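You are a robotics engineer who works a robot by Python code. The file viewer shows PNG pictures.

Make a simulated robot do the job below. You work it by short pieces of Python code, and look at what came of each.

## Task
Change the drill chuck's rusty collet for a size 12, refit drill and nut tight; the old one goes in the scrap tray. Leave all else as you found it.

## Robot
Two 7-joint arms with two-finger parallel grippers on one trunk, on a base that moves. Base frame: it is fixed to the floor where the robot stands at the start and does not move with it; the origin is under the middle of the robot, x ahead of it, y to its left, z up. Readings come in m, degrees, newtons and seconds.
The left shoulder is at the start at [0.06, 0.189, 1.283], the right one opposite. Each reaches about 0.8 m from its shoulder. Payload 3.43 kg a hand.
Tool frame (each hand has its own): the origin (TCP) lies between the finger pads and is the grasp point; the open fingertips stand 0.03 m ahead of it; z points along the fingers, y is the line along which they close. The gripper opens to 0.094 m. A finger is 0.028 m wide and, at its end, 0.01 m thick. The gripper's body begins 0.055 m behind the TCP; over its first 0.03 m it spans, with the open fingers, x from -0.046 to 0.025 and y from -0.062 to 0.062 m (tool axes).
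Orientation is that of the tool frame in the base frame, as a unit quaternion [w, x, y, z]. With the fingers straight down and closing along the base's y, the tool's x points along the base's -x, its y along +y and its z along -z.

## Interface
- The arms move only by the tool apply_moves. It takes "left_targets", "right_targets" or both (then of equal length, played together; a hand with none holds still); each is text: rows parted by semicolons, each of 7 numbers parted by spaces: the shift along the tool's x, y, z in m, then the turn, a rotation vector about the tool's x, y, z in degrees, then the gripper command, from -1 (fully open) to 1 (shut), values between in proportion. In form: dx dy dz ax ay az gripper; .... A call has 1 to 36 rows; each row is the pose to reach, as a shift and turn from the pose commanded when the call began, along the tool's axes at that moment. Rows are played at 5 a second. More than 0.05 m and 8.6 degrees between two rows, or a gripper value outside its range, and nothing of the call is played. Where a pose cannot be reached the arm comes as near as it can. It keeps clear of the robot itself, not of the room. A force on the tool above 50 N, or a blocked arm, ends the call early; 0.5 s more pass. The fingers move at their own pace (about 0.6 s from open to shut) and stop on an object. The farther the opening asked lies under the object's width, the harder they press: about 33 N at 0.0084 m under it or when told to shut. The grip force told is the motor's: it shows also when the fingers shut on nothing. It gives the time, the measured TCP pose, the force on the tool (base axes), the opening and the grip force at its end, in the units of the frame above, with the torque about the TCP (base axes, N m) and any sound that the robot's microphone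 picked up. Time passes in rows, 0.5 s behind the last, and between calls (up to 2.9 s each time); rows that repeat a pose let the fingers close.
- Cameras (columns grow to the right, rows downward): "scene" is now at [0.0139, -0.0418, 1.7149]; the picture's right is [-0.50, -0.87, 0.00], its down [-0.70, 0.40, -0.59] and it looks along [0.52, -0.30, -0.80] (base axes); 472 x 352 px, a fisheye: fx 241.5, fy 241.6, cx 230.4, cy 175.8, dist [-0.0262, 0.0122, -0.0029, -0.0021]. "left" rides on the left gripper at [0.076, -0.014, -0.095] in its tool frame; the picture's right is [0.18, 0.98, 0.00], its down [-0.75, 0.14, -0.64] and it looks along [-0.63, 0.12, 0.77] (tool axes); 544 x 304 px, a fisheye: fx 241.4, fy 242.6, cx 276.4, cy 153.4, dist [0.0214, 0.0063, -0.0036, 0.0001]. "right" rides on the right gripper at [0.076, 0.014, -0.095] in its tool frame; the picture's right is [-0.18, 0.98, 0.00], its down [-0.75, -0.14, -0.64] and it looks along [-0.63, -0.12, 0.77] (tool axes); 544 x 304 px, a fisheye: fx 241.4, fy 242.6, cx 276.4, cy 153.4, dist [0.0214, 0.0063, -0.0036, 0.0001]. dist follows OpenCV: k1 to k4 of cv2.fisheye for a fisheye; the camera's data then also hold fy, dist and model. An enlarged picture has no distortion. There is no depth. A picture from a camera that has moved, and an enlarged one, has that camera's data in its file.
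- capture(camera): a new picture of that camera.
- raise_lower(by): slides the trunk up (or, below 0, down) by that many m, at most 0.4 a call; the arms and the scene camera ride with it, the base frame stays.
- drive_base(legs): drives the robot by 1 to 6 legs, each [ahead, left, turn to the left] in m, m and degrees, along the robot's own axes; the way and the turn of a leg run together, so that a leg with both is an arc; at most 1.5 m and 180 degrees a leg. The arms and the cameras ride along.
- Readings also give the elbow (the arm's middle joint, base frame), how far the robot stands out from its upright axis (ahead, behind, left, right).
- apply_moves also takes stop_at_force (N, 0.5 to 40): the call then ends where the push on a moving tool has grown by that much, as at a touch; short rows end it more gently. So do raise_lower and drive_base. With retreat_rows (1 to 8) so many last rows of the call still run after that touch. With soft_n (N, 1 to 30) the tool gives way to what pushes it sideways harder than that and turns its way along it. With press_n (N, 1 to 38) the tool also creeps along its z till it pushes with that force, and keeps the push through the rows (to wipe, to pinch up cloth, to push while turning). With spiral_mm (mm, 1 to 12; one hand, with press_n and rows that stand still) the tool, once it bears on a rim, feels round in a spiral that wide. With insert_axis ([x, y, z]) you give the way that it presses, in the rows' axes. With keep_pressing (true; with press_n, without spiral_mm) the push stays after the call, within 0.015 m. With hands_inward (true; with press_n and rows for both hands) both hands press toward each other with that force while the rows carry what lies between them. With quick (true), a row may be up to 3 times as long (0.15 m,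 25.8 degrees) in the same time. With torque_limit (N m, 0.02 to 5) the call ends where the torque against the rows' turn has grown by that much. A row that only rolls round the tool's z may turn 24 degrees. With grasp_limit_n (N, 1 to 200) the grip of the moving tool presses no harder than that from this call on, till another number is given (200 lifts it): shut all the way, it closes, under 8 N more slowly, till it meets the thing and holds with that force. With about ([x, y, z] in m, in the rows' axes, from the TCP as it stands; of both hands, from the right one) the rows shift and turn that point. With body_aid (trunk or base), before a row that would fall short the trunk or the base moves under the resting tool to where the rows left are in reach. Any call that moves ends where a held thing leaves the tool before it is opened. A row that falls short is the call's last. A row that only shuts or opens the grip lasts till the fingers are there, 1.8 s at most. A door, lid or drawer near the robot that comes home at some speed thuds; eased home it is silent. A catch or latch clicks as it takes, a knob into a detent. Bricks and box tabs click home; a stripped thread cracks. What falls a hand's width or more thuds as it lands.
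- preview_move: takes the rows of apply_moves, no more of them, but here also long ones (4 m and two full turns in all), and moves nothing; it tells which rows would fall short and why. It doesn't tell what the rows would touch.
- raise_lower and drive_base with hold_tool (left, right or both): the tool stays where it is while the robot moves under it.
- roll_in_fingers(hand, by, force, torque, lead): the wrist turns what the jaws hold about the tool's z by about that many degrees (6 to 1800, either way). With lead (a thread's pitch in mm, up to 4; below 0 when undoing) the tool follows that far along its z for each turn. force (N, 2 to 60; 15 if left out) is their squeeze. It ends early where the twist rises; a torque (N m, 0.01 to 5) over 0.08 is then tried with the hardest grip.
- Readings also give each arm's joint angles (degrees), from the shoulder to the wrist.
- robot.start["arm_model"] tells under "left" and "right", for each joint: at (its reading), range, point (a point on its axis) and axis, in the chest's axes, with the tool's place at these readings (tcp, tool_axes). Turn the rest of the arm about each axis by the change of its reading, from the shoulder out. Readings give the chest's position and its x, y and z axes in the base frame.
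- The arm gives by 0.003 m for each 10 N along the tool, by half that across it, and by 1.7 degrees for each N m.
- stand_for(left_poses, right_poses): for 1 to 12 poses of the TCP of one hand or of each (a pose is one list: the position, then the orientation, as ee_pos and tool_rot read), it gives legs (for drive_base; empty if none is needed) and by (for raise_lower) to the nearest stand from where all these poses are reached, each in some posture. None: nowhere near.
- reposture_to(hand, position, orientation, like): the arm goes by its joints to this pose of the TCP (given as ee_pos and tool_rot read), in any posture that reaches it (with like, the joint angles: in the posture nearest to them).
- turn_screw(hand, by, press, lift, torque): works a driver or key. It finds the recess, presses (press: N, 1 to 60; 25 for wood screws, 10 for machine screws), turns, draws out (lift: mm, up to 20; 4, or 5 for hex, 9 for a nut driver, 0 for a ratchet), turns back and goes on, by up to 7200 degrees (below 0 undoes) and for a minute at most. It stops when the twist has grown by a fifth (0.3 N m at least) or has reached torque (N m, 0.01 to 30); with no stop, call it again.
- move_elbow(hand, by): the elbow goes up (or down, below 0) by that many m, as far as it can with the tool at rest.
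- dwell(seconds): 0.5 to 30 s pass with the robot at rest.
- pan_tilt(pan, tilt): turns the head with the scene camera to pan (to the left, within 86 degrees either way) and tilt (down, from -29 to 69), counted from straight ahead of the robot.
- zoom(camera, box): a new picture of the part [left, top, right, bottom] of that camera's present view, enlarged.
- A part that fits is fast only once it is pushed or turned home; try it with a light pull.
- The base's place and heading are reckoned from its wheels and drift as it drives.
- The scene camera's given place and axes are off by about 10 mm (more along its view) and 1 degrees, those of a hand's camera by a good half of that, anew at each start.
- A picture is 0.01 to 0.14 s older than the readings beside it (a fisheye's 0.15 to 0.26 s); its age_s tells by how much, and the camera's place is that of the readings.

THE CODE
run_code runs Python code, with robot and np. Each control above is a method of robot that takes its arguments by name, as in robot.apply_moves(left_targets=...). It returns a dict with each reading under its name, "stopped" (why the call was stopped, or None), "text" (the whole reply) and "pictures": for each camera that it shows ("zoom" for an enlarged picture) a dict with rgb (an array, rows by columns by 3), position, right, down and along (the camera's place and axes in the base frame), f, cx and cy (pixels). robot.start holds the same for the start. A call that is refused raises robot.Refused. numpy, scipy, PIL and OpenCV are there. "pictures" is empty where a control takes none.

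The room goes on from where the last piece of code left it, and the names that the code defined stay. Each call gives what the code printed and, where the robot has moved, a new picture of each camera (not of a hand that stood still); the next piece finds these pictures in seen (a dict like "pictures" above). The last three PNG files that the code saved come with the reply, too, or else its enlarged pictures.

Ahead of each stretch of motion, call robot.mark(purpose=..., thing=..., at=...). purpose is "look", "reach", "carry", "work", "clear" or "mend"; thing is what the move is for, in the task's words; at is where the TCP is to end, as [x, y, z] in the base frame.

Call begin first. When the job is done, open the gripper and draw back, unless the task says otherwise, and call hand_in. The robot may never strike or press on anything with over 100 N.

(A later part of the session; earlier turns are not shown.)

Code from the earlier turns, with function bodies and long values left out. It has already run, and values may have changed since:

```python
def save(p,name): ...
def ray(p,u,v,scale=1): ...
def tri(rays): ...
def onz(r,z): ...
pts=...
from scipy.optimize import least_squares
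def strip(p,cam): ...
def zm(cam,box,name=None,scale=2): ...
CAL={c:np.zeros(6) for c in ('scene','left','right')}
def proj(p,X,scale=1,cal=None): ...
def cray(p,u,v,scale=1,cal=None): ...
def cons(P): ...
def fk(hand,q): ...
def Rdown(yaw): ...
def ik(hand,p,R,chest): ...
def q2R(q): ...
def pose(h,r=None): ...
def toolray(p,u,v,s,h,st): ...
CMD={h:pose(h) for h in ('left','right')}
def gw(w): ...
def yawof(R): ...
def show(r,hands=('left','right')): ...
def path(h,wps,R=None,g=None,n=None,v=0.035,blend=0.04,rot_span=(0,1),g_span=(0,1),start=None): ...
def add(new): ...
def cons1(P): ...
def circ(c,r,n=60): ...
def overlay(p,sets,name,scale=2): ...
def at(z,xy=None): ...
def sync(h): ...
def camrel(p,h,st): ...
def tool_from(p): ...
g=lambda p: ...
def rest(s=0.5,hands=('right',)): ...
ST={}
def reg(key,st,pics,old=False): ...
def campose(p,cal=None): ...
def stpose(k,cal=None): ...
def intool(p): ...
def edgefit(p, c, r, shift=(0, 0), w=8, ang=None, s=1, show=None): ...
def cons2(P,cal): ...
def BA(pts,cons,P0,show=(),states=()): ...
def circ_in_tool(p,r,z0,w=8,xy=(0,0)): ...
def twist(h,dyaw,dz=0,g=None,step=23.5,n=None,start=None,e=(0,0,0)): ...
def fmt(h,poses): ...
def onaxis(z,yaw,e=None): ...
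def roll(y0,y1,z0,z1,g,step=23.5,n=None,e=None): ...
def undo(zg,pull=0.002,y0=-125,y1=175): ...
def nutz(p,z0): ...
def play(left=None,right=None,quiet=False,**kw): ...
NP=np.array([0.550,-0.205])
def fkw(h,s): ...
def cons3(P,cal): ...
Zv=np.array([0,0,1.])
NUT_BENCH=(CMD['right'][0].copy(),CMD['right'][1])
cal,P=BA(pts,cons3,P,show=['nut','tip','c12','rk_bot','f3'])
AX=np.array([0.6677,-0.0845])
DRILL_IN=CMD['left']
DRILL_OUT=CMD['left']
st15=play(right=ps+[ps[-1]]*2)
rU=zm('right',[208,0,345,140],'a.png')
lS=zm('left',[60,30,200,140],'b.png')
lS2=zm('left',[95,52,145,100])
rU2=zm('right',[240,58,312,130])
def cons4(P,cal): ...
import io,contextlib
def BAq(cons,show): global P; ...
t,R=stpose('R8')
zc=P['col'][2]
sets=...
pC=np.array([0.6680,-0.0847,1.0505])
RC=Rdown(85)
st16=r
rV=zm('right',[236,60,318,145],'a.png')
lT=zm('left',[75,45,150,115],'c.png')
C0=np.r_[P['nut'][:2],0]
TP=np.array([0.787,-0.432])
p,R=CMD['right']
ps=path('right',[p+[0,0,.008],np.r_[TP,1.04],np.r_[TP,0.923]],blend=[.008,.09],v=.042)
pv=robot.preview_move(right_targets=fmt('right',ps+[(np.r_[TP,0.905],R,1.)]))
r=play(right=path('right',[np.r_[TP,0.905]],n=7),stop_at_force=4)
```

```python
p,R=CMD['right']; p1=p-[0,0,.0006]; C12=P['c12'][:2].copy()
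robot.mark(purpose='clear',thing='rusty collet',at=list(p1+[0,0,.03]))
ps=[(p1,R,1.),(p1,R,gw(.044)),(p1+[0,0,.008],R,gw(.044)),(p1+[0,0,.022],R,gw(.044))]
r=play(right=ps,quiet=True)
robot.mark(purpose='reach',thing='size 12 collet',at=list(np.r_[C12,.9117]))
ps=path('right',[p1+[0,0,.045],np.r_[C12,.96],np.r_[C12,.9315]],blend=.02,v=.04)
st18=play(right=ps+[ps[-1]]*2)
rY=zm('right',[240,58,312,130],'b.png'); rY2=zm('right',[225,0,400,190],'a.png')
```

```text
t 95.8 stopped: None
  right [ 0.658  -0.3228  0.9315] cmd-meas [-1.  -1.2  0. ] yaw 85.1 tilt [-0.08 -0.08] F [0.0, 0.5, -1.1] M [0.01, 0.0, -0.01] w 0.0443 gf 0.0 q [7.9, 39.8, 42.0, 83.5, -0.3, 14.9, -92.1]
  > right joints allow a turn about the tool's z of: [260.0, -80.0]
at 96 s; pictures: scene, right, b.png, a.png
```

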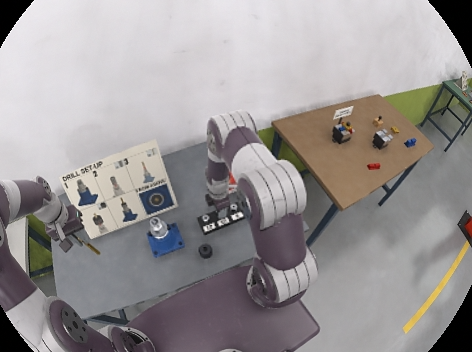

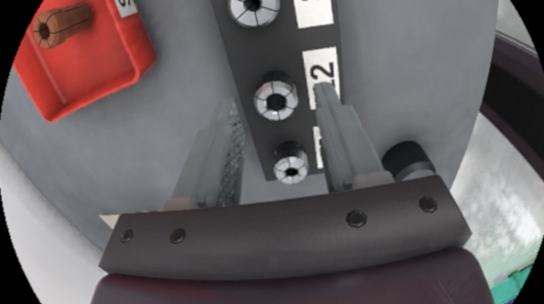

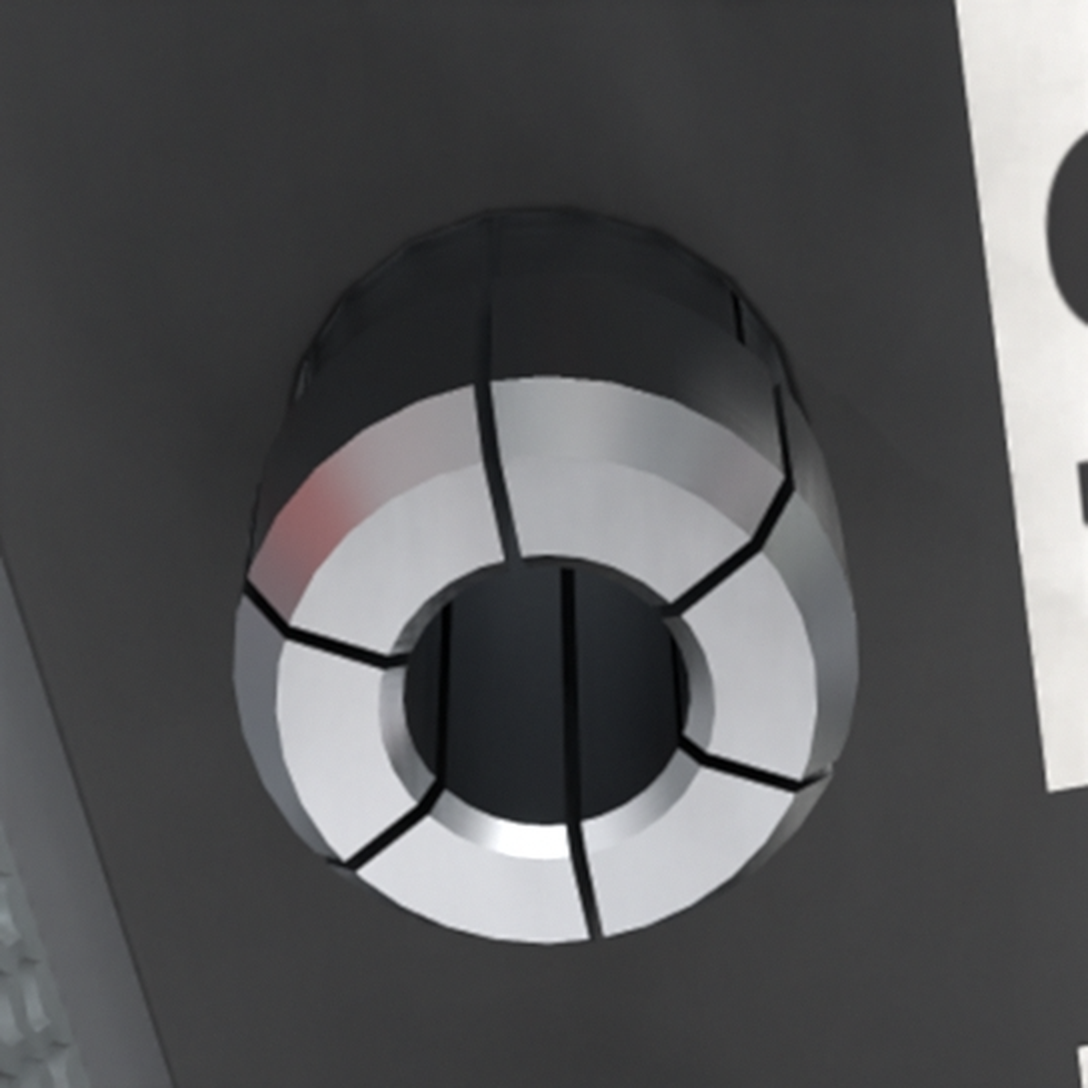

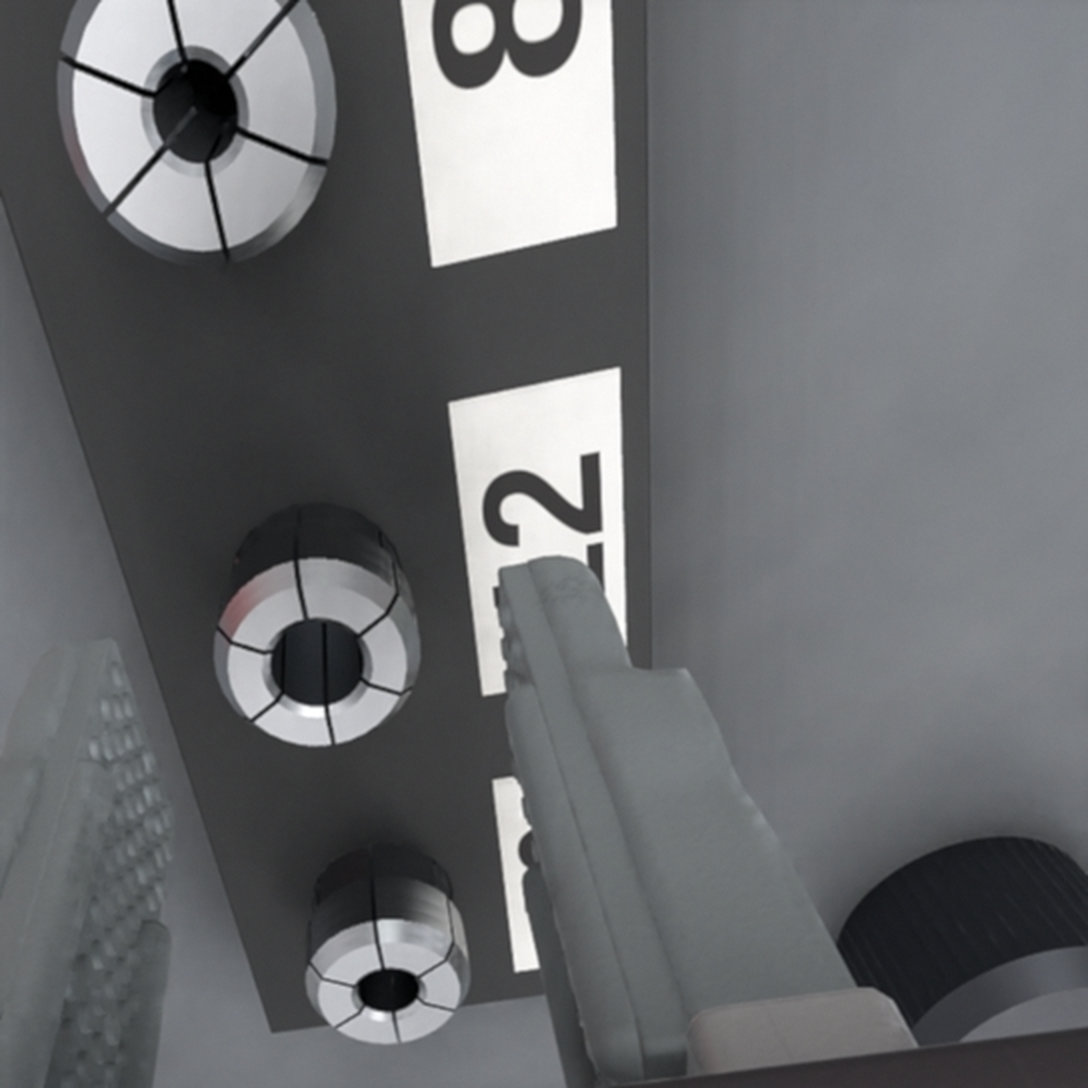

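```python
a0=circ_in_tool(rU2,.0115,.0376,w=6,xy=(.0003,-.0005)); a1=circ_in_tool(rY,.0115,.0376,w=6,xy=(.0015,-.0005)); print('old',a0,'new',a1,'old held',circ_in_tool(rV,.0115,.018,w=8))
q=intool(rY); print('bore',edgefit(q,a1[0]+[0,0,.001],.0061,w=3)[1]*2)
p,R=CMD['right']; pG=p+R@(a1[0]-[0,0,.018]); print(pG); assert np.linalg.norm(pG-np.r_[C12,.9117])<.004
ps=path('right',[pG],g=gw(.036),n=3)
r=play(right=ps+[ps[-1]]+[(pG,R,1.)]*3); st19=r
rZ=zm('right',[236,60,318,145],'a.png'); print('held',circ_in_tool(rZ,.0115,.018,w=8))
assert np.linalg.norm(r['right_wrist_force'])<9 and abs(r['right_grip_width']-.026)<.003
robot.mark(purpose='carry',thing='size 12 collet',at=list(pC))
ps=[(pG+[0,0,.005*k],R,1.) for k in range(1,7)]
r=play(right=ps,stop_at_force=8)
rZ2=zm('right',[236,45,318,145],'b.png')
```

```text
old (array([-0.0001, -0.0008,  0.0375]), 88) new (array([ 0.0008, -0.0006,  0.0383]), 112) old held (array([-0.0008, -0.    ,  0.0174]), 84)
bore 0.012283099507389377
[ 0.6575 -0.3249  0.9112]
t 97.8 stopped: None
  right [ 0.6608 -0.323   0.9134] cmd-meas [-3.3 -1.9 -2.2] yaw 85.1 tilt [0.09 0.24] F [-0.1, 0.5, -0.4] M [-0.02, -0.01, 0.02] w 0.0253 gf 32.6 q [8.0, 43.4, 42.3, 81.0, 0.9, 13.1, -93.3]
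  > right joints allow a turn about the tool's z of: [260.0, -80.0]
held (array([-0.0001, -0.0002,  0.0185]), 99)
t 99.4 stopped: None
  right [ 0.6567 -0.3253  0.9425] cmd-meas [ 0.8  0.4 -1.3] yaw 85.1 tilt [0.09 0.24] F [0.4, 0.4, -0.6] M [0.06, -0.02, 0.01] w 0.0253 gf 33.3 q [8.3, 37.8, 42.0, 85.0, 0.8, 14.9, -93.6]
  > right joints allow a turn about the tool's z of: [260.0, -80.0]
at 99 s; pictures: scene, right, a.png, b.png
```

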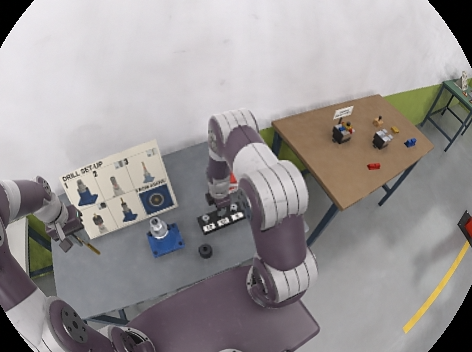

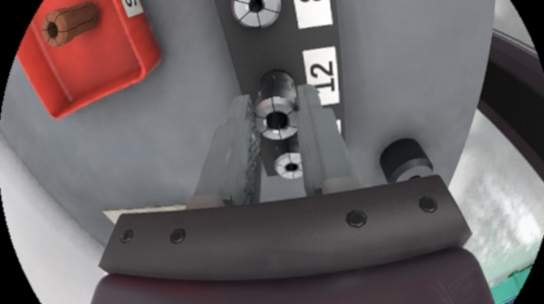

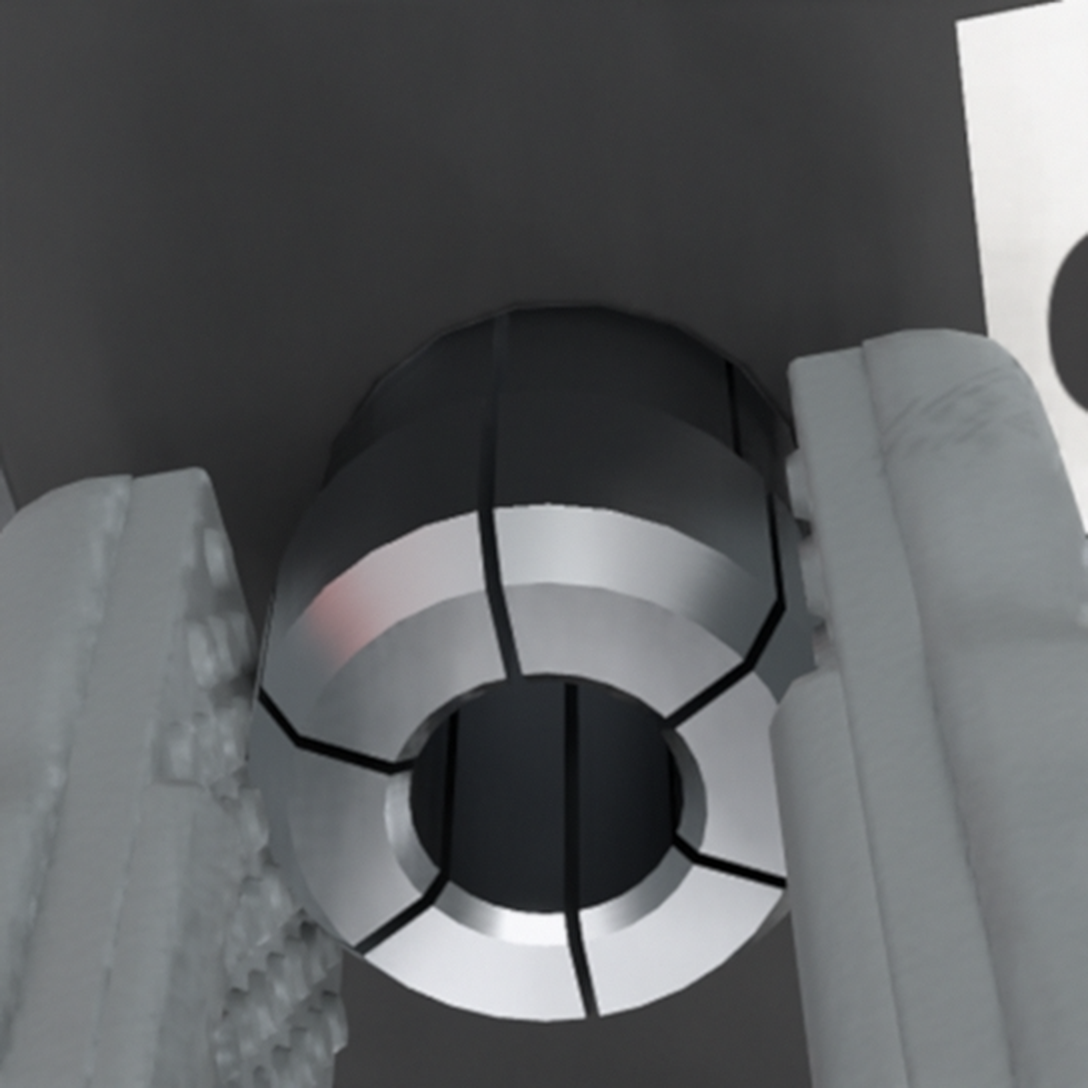

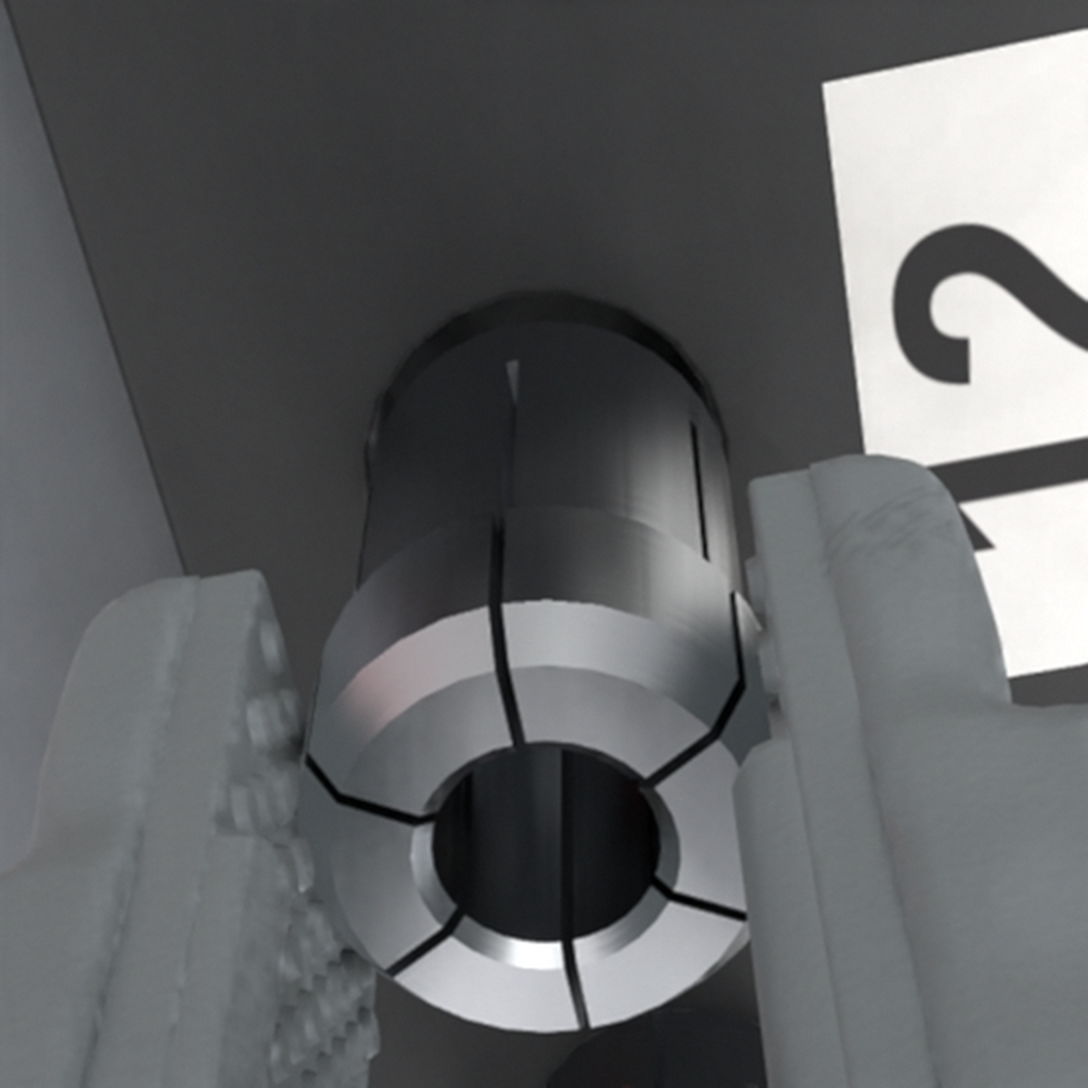

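```python
p,R=CMD['right']; H=np.array([0.6680,-0.0845,1.086])
ps=path('right',[p+[0,0,.07],[0.664,-0.17,1.112],np.r_[H[:2],1.115],H],blend=[.04,.04,.02],v=.042)
st20=play(right=ps+[ps[-1]]*2)
r1=zm('right',[236,45,318,145],'a.png'); r1b=zm('right',[208,0,345,140])
l1=zm('left',[85,48,145,105],'b.png'); l1['st']='L4'
s1=zm('scene',[140,205,180,245],'c.png')
```

```text
t 102.8 stopped: None
  right [ 0.6702 -0.0842  1.0864] cmd-meas [-2.2 -0.3 -0.4] yaw 85.1 tilt [-0.08  0.08] F [-0.5, 0.6, -1.3] M [-0.03, -0.06, -0.01] w 0.0253 gf 33.2 q [-26.4, 26.8, 29.7, 84.6, 0.2, 38.8, -58.3]
  > right joints allow a turn about the tool's z of: [230.0, -110.0]
at 103 s; pictures: scene, right, a.png, b.png, c.png
```

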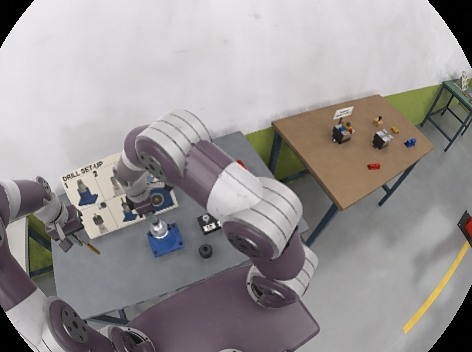

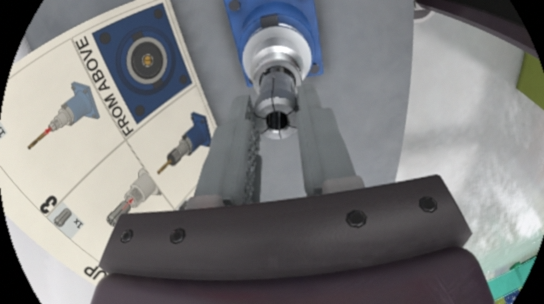

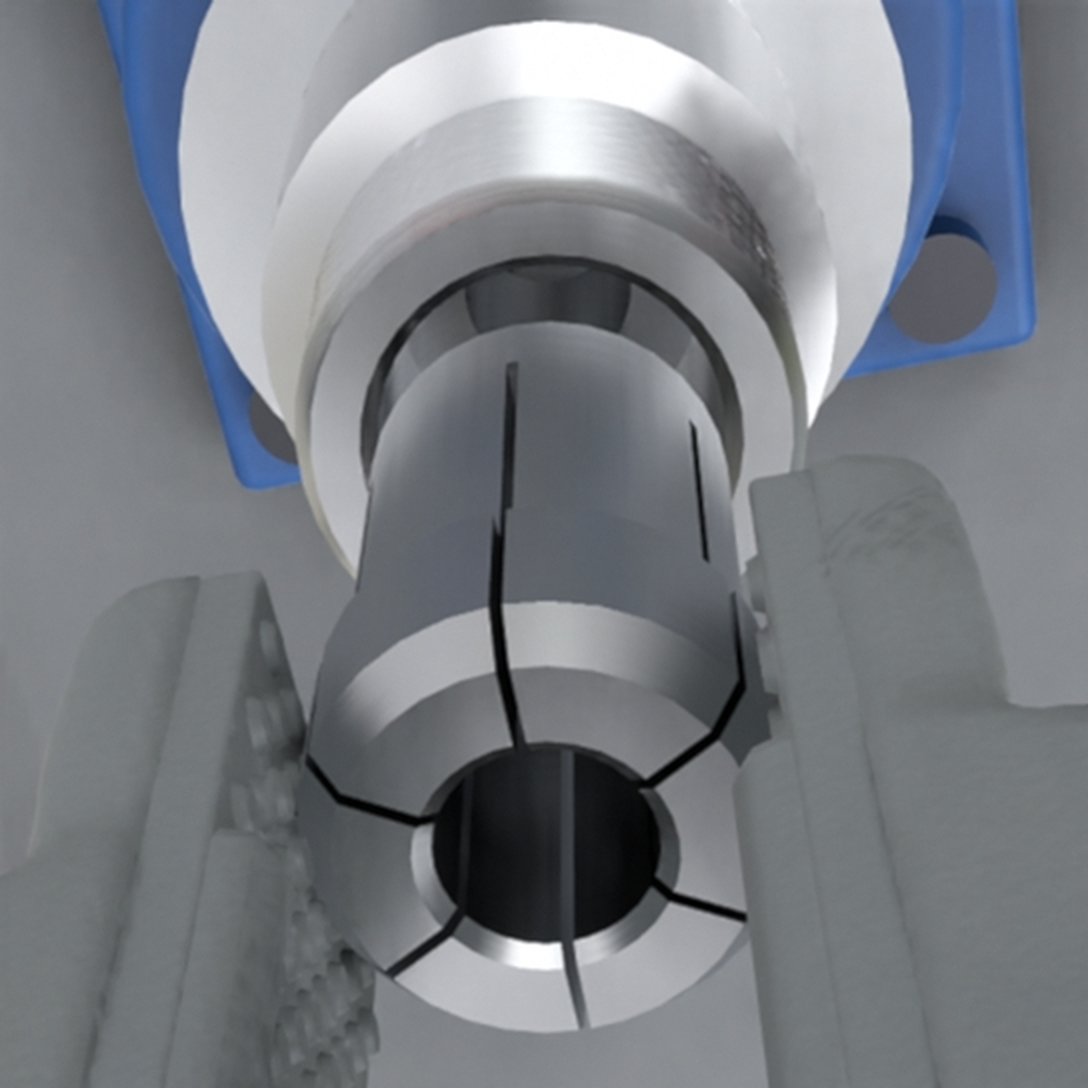

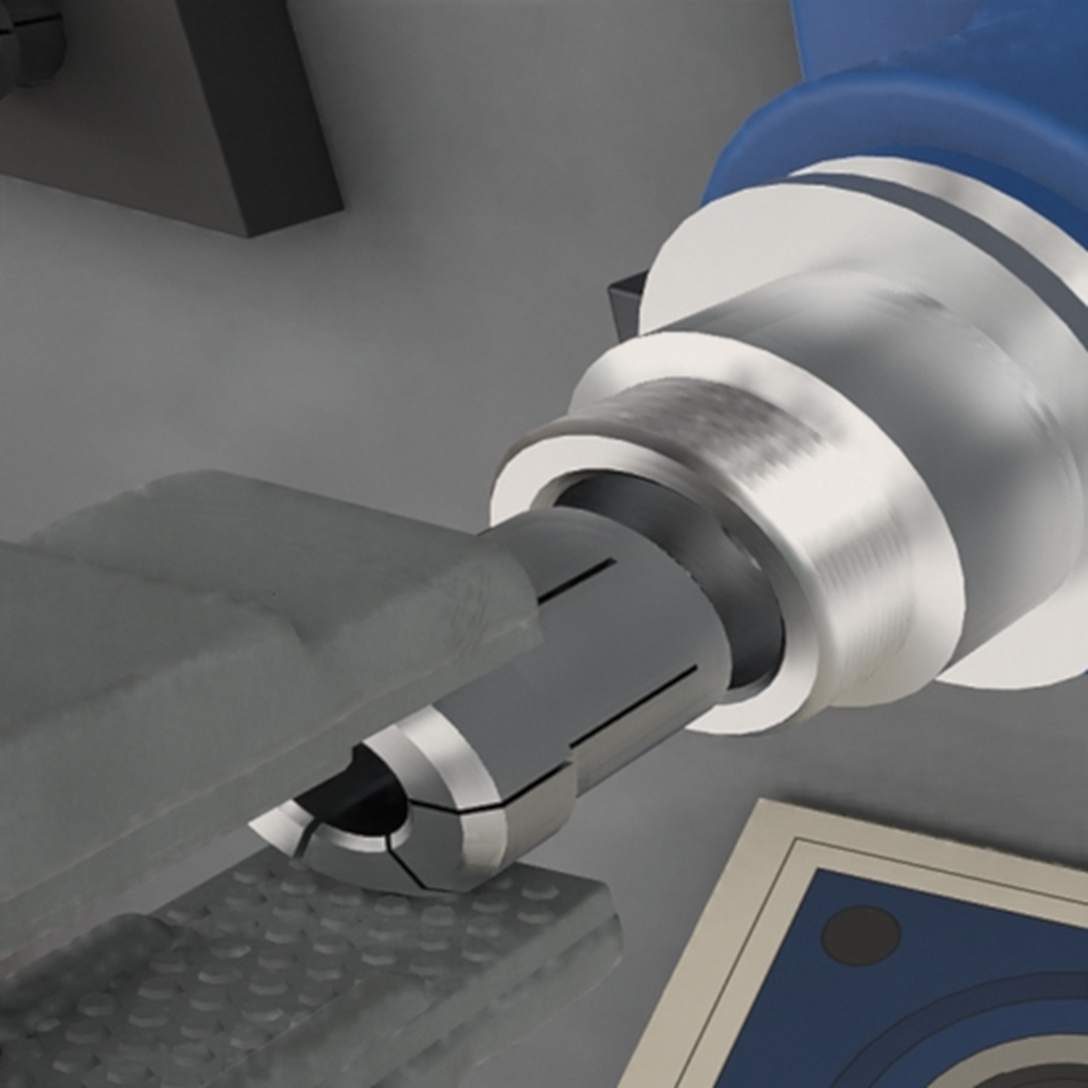

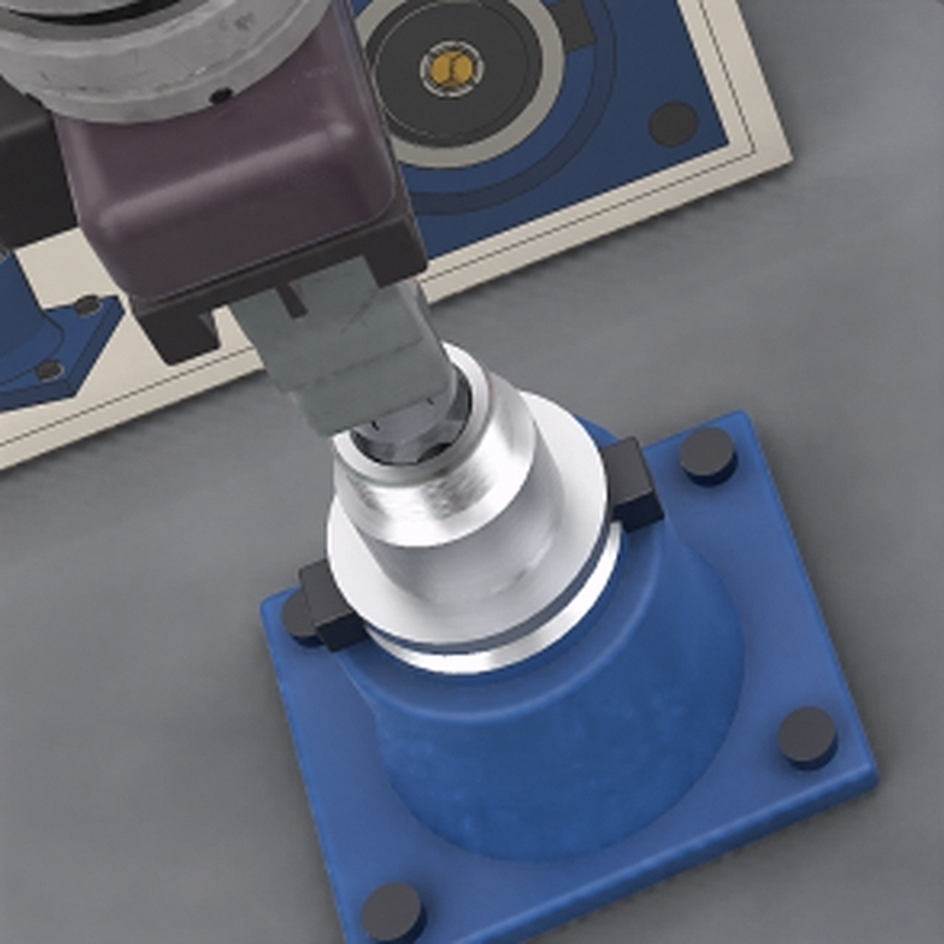

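```python
q=intool(r1)
print('top',circ_in_tool(r1,.0115,.0185,w=5))
for rr in (.0132,.0167): print('holder',edgefit(q,[0,0,.0676],rr,w=6))
def fitpts(p,uvs,z,r=None,s=2):
    Q=np.array([onz(cray(p,*u,s),z)[:2] for u in uvs])
    if r is None: f=least_squares(lambda x:np.linalg.norm(Q-x[:2],axis=1)-x[2],np.r_[0,0,.012] if p.get('st')=='tool' else np.r_[AX,.012],x_scale=1e-3,gtol=1e-15)
    else: f=least_squares(lambda x:np.linalg.norm(Q-x[:2],axis=1)-r,np.zeros(2) if p.get('st')=='tool' else AX,x_scale=1e-3,gtol=1e-15)
    return f.x
print('collet bottom',edgefit(q,[0,0,.0625],.012,w=4),fitpts(q,[(550,320),(400,400),(700,405),(460,343),(640,343)],.0625,.012))
overlay(q,[circ([0,0,.0676],.0132),circ([0,0,.0625],.012),circ([0,0,.0676],.0167)],'a.png')
```

```text
top (array([-0.0002, -0.0002,  0.0185]), 94)
holder (array([0.0008, 0.0006, 0.0676]), np.float64(0.013151679761567094), array([274.8076, 229.0547]), 47)
holder (array([-0.0001,  0.0006,  0.0676]), np.float64(0.01685061786969807), array([275.3582, 235.381 ]), 25)
collet bottom (array([0.    , 0.0003, 0.0625]), np.float64(0.012257325051805086), array([273.9255, 250.9113]), 65) [0.0003 0.0004]
at 103 s; pictures: a.png
```

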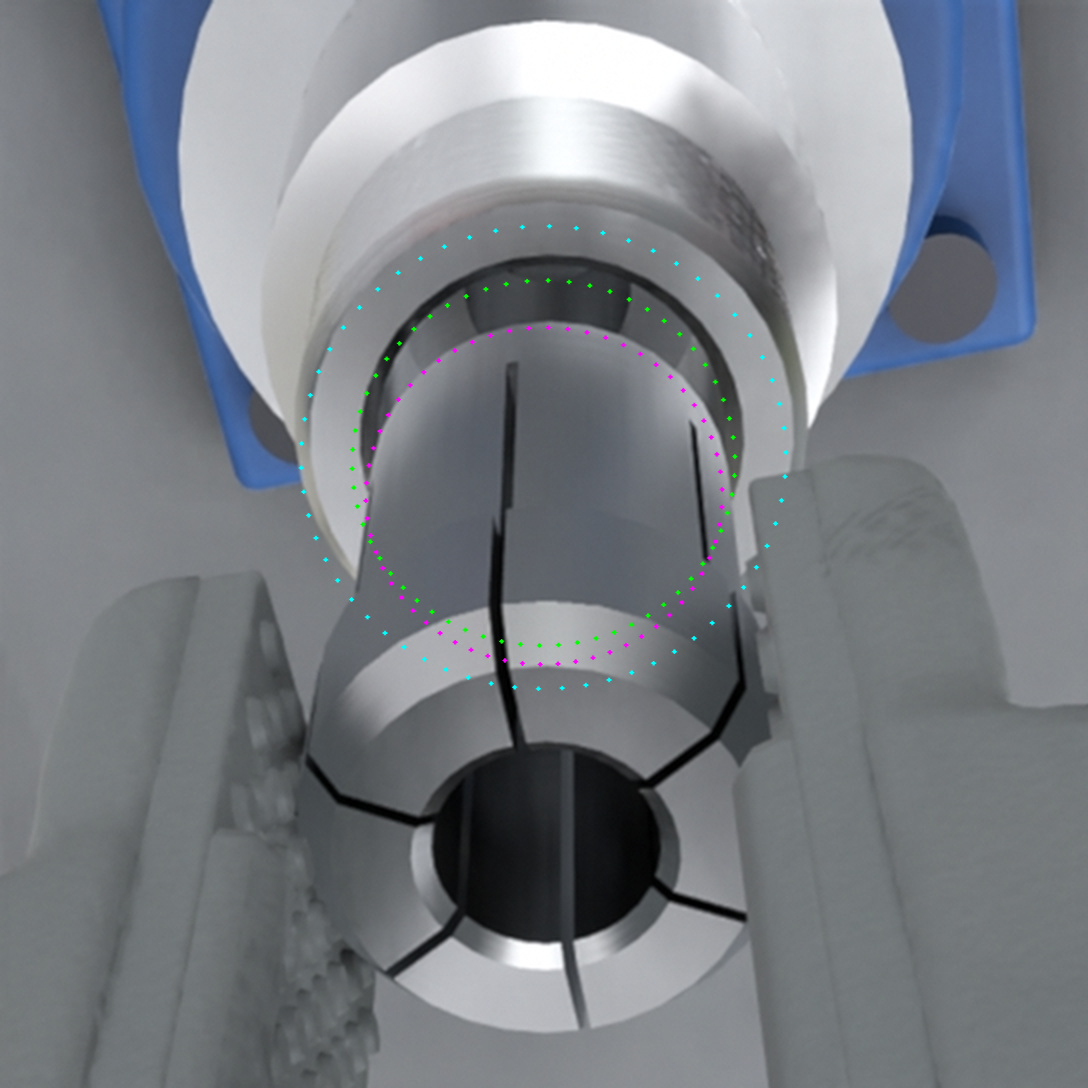

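```python
hR=edgefit(q,[.0017,.0006,.0676],.0168,w=2.5); cR=edgefit(q,[0,.0003,.0625],.0122,w=2.5)
hL=edgefit(l1,C0+Zv*1.0184,.0168,(4,-1),w=5); cL=edgefit(l1,C0+Zv*1.0235,.0122,w=5)
print(hR,cR,hL,cL,sep='\n')
cL2=fitpts(l1,[(565,506),(640,537),(700,590),(731,660),(722,700),(520,516)],1.0235,.0122); print(cL2)
t,R=CMD['right']
def world(o,d): return t+R@o,R@d
Hh=tri([world(*cray(q,*hR[2])),cray(l1,*hL[2])]); Cc=tri([world(*cray(q,*cR[2])),cray(l1,*proj(l1,np.r_[cL2,1.0235]))])
print(Hh,Cc,'holder - collet (mm)',(Hh[0]-Cc[0])*1000)
overlay(l1,[circ(hL[0],hL[1]),circ(np.r_[cL2,1.0235],.0122)],'a.png')
```

```text
(array([0.0015, 0.0008, 0.0676]), np.float64(0.01659444148608868), array([275.2225, 224.0439]), 59)
(array([0.    , 0.0003, 0.0625]), np.float64(0.01225661230618077), array([273.9248, 250.9153]), 65)
(array([ 0.6677, -0.0833,  1.0184]), np.float64(0.016674477919475565), array([328.1709, 294.843 ]), 87)
(array([ 0.6695, -0.0856,  1.0235]), np.float64(0.012087140895260149), array([305.6606, 308.6483]), 63)
[ 0.6698 -0.0858]
(array([ 0.6679, -0.0848,  1.0164]), [0.0007, 0.0007]) (array([ 0.6682, -0.0848,  1.025 ]), [0.0008, 0.0008]) holder - collet (mm) [-0.3346 -0.0258 -8.5692]
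at 103 s; pictures: a.png
```

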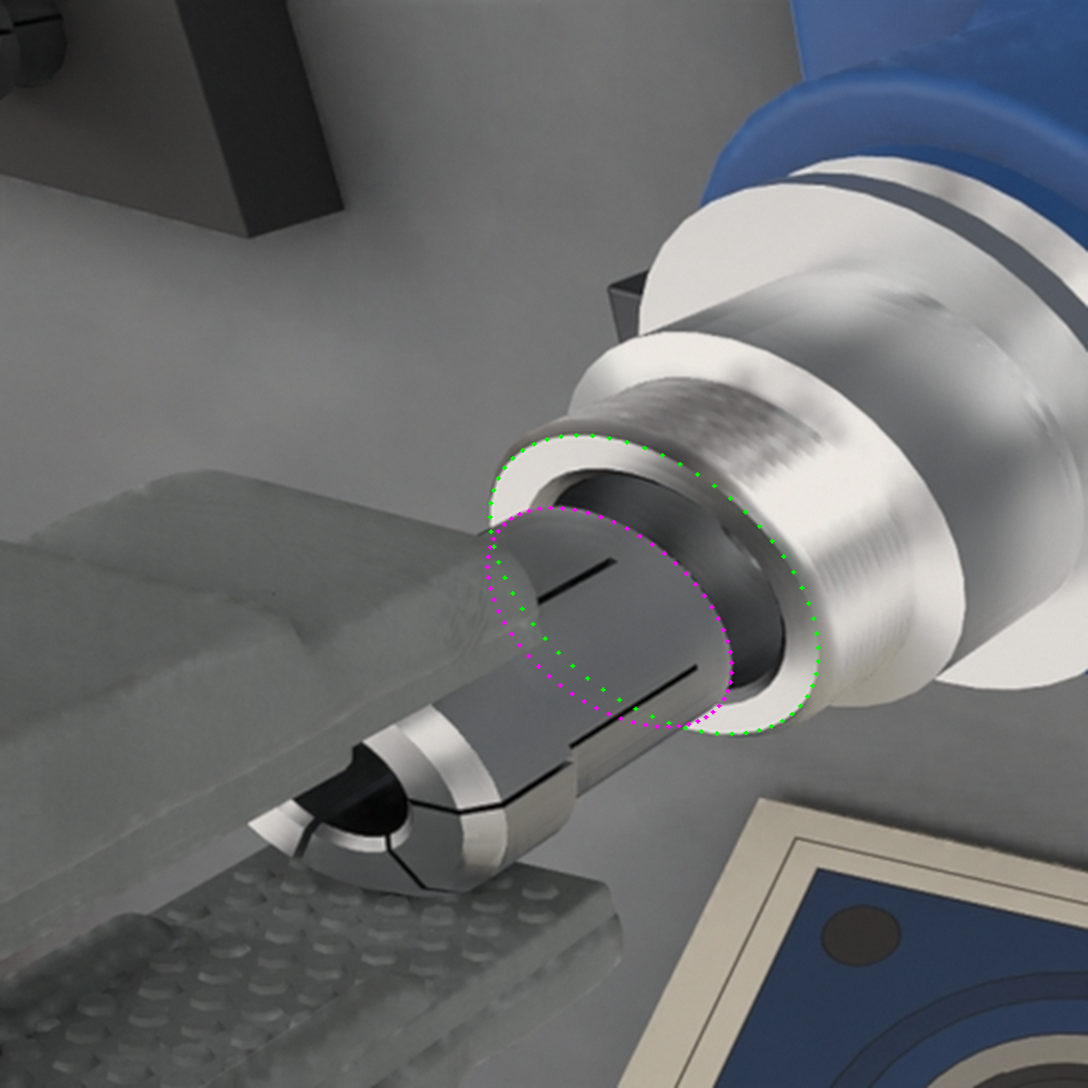

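```python
p,R=CMD['right']; p=p+[-0.0003,0,0]
ps=[(np.r_[p[:2],z],R,1.) for z in (1.082,1.079,1.076,1.073,1.069,1.064,1.059,1.055,1.052,1.050,1.048,1.0465)]
r=play(right=ps,stop_at_force=8); st21=r
print(fkw('right',st16)[0],fkw('right',r)[0])
r2=zm('right',[236,60,318,145],'a.png'); print('top',circ_in_tool(r2,.0115,.0185,w=6))
l2=zm('left',[85,48,145,105],'b.png')
```

```text
t 105.5 stopped: None
  right [ 0.6687 -0.0841  1.0509] cmd-meas [-1.  -0.4 -4.4] yaw 85.1 tilt [0.17 0.15] F [-1.0, 0.9, 4.2] M [0.04, -0.05, -0.04] w 0.0253 gf 33.2 q [-26.4, 31.0, 31.5, 83.0, 0.4, 34.3, -58.4]
  > right joints allow a turn about the tool's z of: [230.0, -110.0]
[ 0.6643 -0.0837  1.0535] [ 0.6651 -0.0831  1.0537]
top (array([-0.0002, -0.0002,  0.0185]), 92)
at 106 s; pictures: scene, right, a.png, b.png
```

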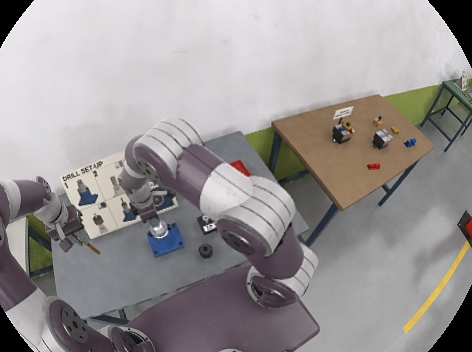

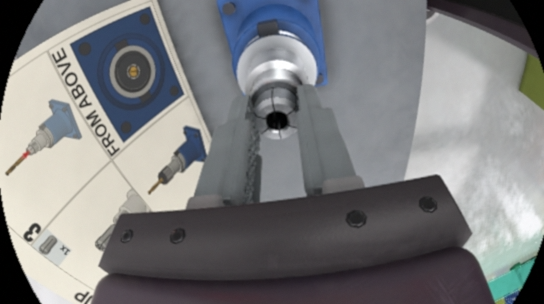

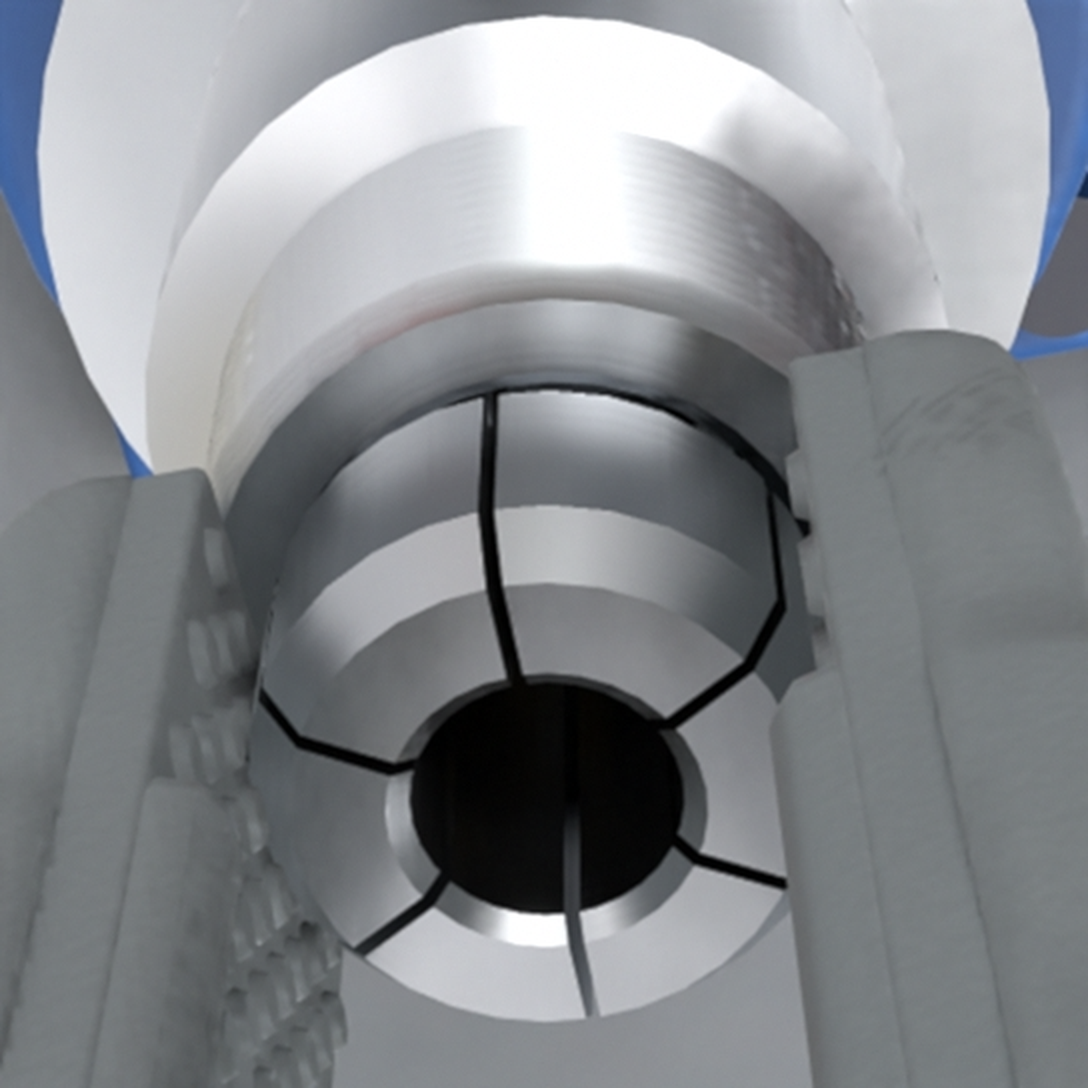

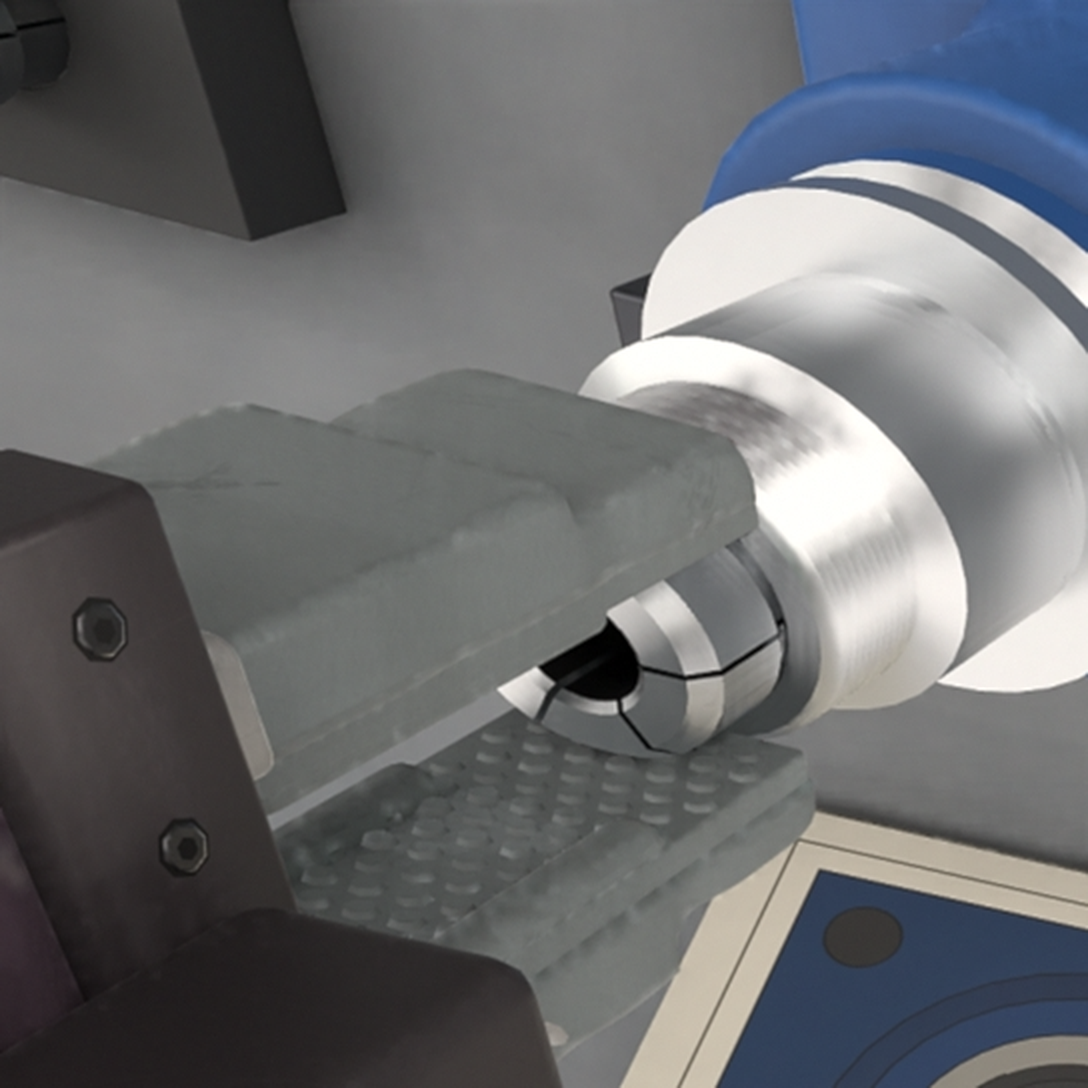

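```python
p,R=CMD['right']; p1=np.r_[p[:2],1.050]
robot.mark(purpose='clear',thing='size 12 collet',at=list(p1+[0,0,.03]))
r=play(right=[(p1,R,1.),(p1,R,gw(.044)),(p1+[0,0,.008],R,gw(.05)),(p1+[0,0,.022],R,gw(.056))],quiet=True)
pN=NUT_BENCH[0]+[0,0,.0015]
robot.mark(purpose='reach',thing='nut',at=list(pN))
ps=path('right',[p1+[0,0,.04],np.r_[NP,1.075],pN],g=gw(.068),blend=[.015,.07],v=.04,g_span=(0,.3))
st22=play(right=ps+[ps[-1]])
robot.mark(purpose='carry',thing='drill',at=list(DRILL_IN[0]))
pO=DRILL_OUT[0]; pH=np.r_[pO[:2],1.169]
ps=path('left',[pO+[0,0,.014],pH],blend=.014,v=.04)
st23=play(left=ps+[ps[-1]]*2)
l3=zm('left',[255,40,305,90],'b.png'); l3b=zm('left',[215,0,335,125],'a.png')
s1=zm('scene',[140,200,180,240],'c.png')
r3=zm('right',[228,55,332,168]); print('nut in tool',circ_in_tool(r3,.021,.0105,w=14))
```

```text
t 109.7 stopped: None
  right [ 0.5526 -0.2031  0.8976] cmd-meas [-2.6 -1.9 -0.6] yaw 85.1 tilt [0. 0.] F [0.2, 0.5, -0.1] M [0.0, 0.04, -0.01] w 0.0686 gf 0.0 q [-15.1, 38.7, 48.7, 98.2, -0.4, -5.7, -69.0]
  > right joints allow a turn about the tool's z of: [360.0, -260.0]
t 111.7 stopped: None
  left [ 0.6707 -0.0845  1.1677] cmd-meas [-2.9 -0.6  1.3] yaw 0.2 tilt [-0.11 -0.  ] F [-0.2, -0.4, -0.6] M [0.03, 0.03, -0.03] w 0.0113 gf 33.2 q [-26.7, 28.8, 6.8, 96.1, 0.0, 48.2, 26.2]
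  > left joints allow a turn about the tool's z of: [200.0, -140.0]
nut in tool (array([-0.0002,  0.0018,  0.0114]), 104)
at 112 s; pictures: scene, right, left, b.png, a.png, c.png
```

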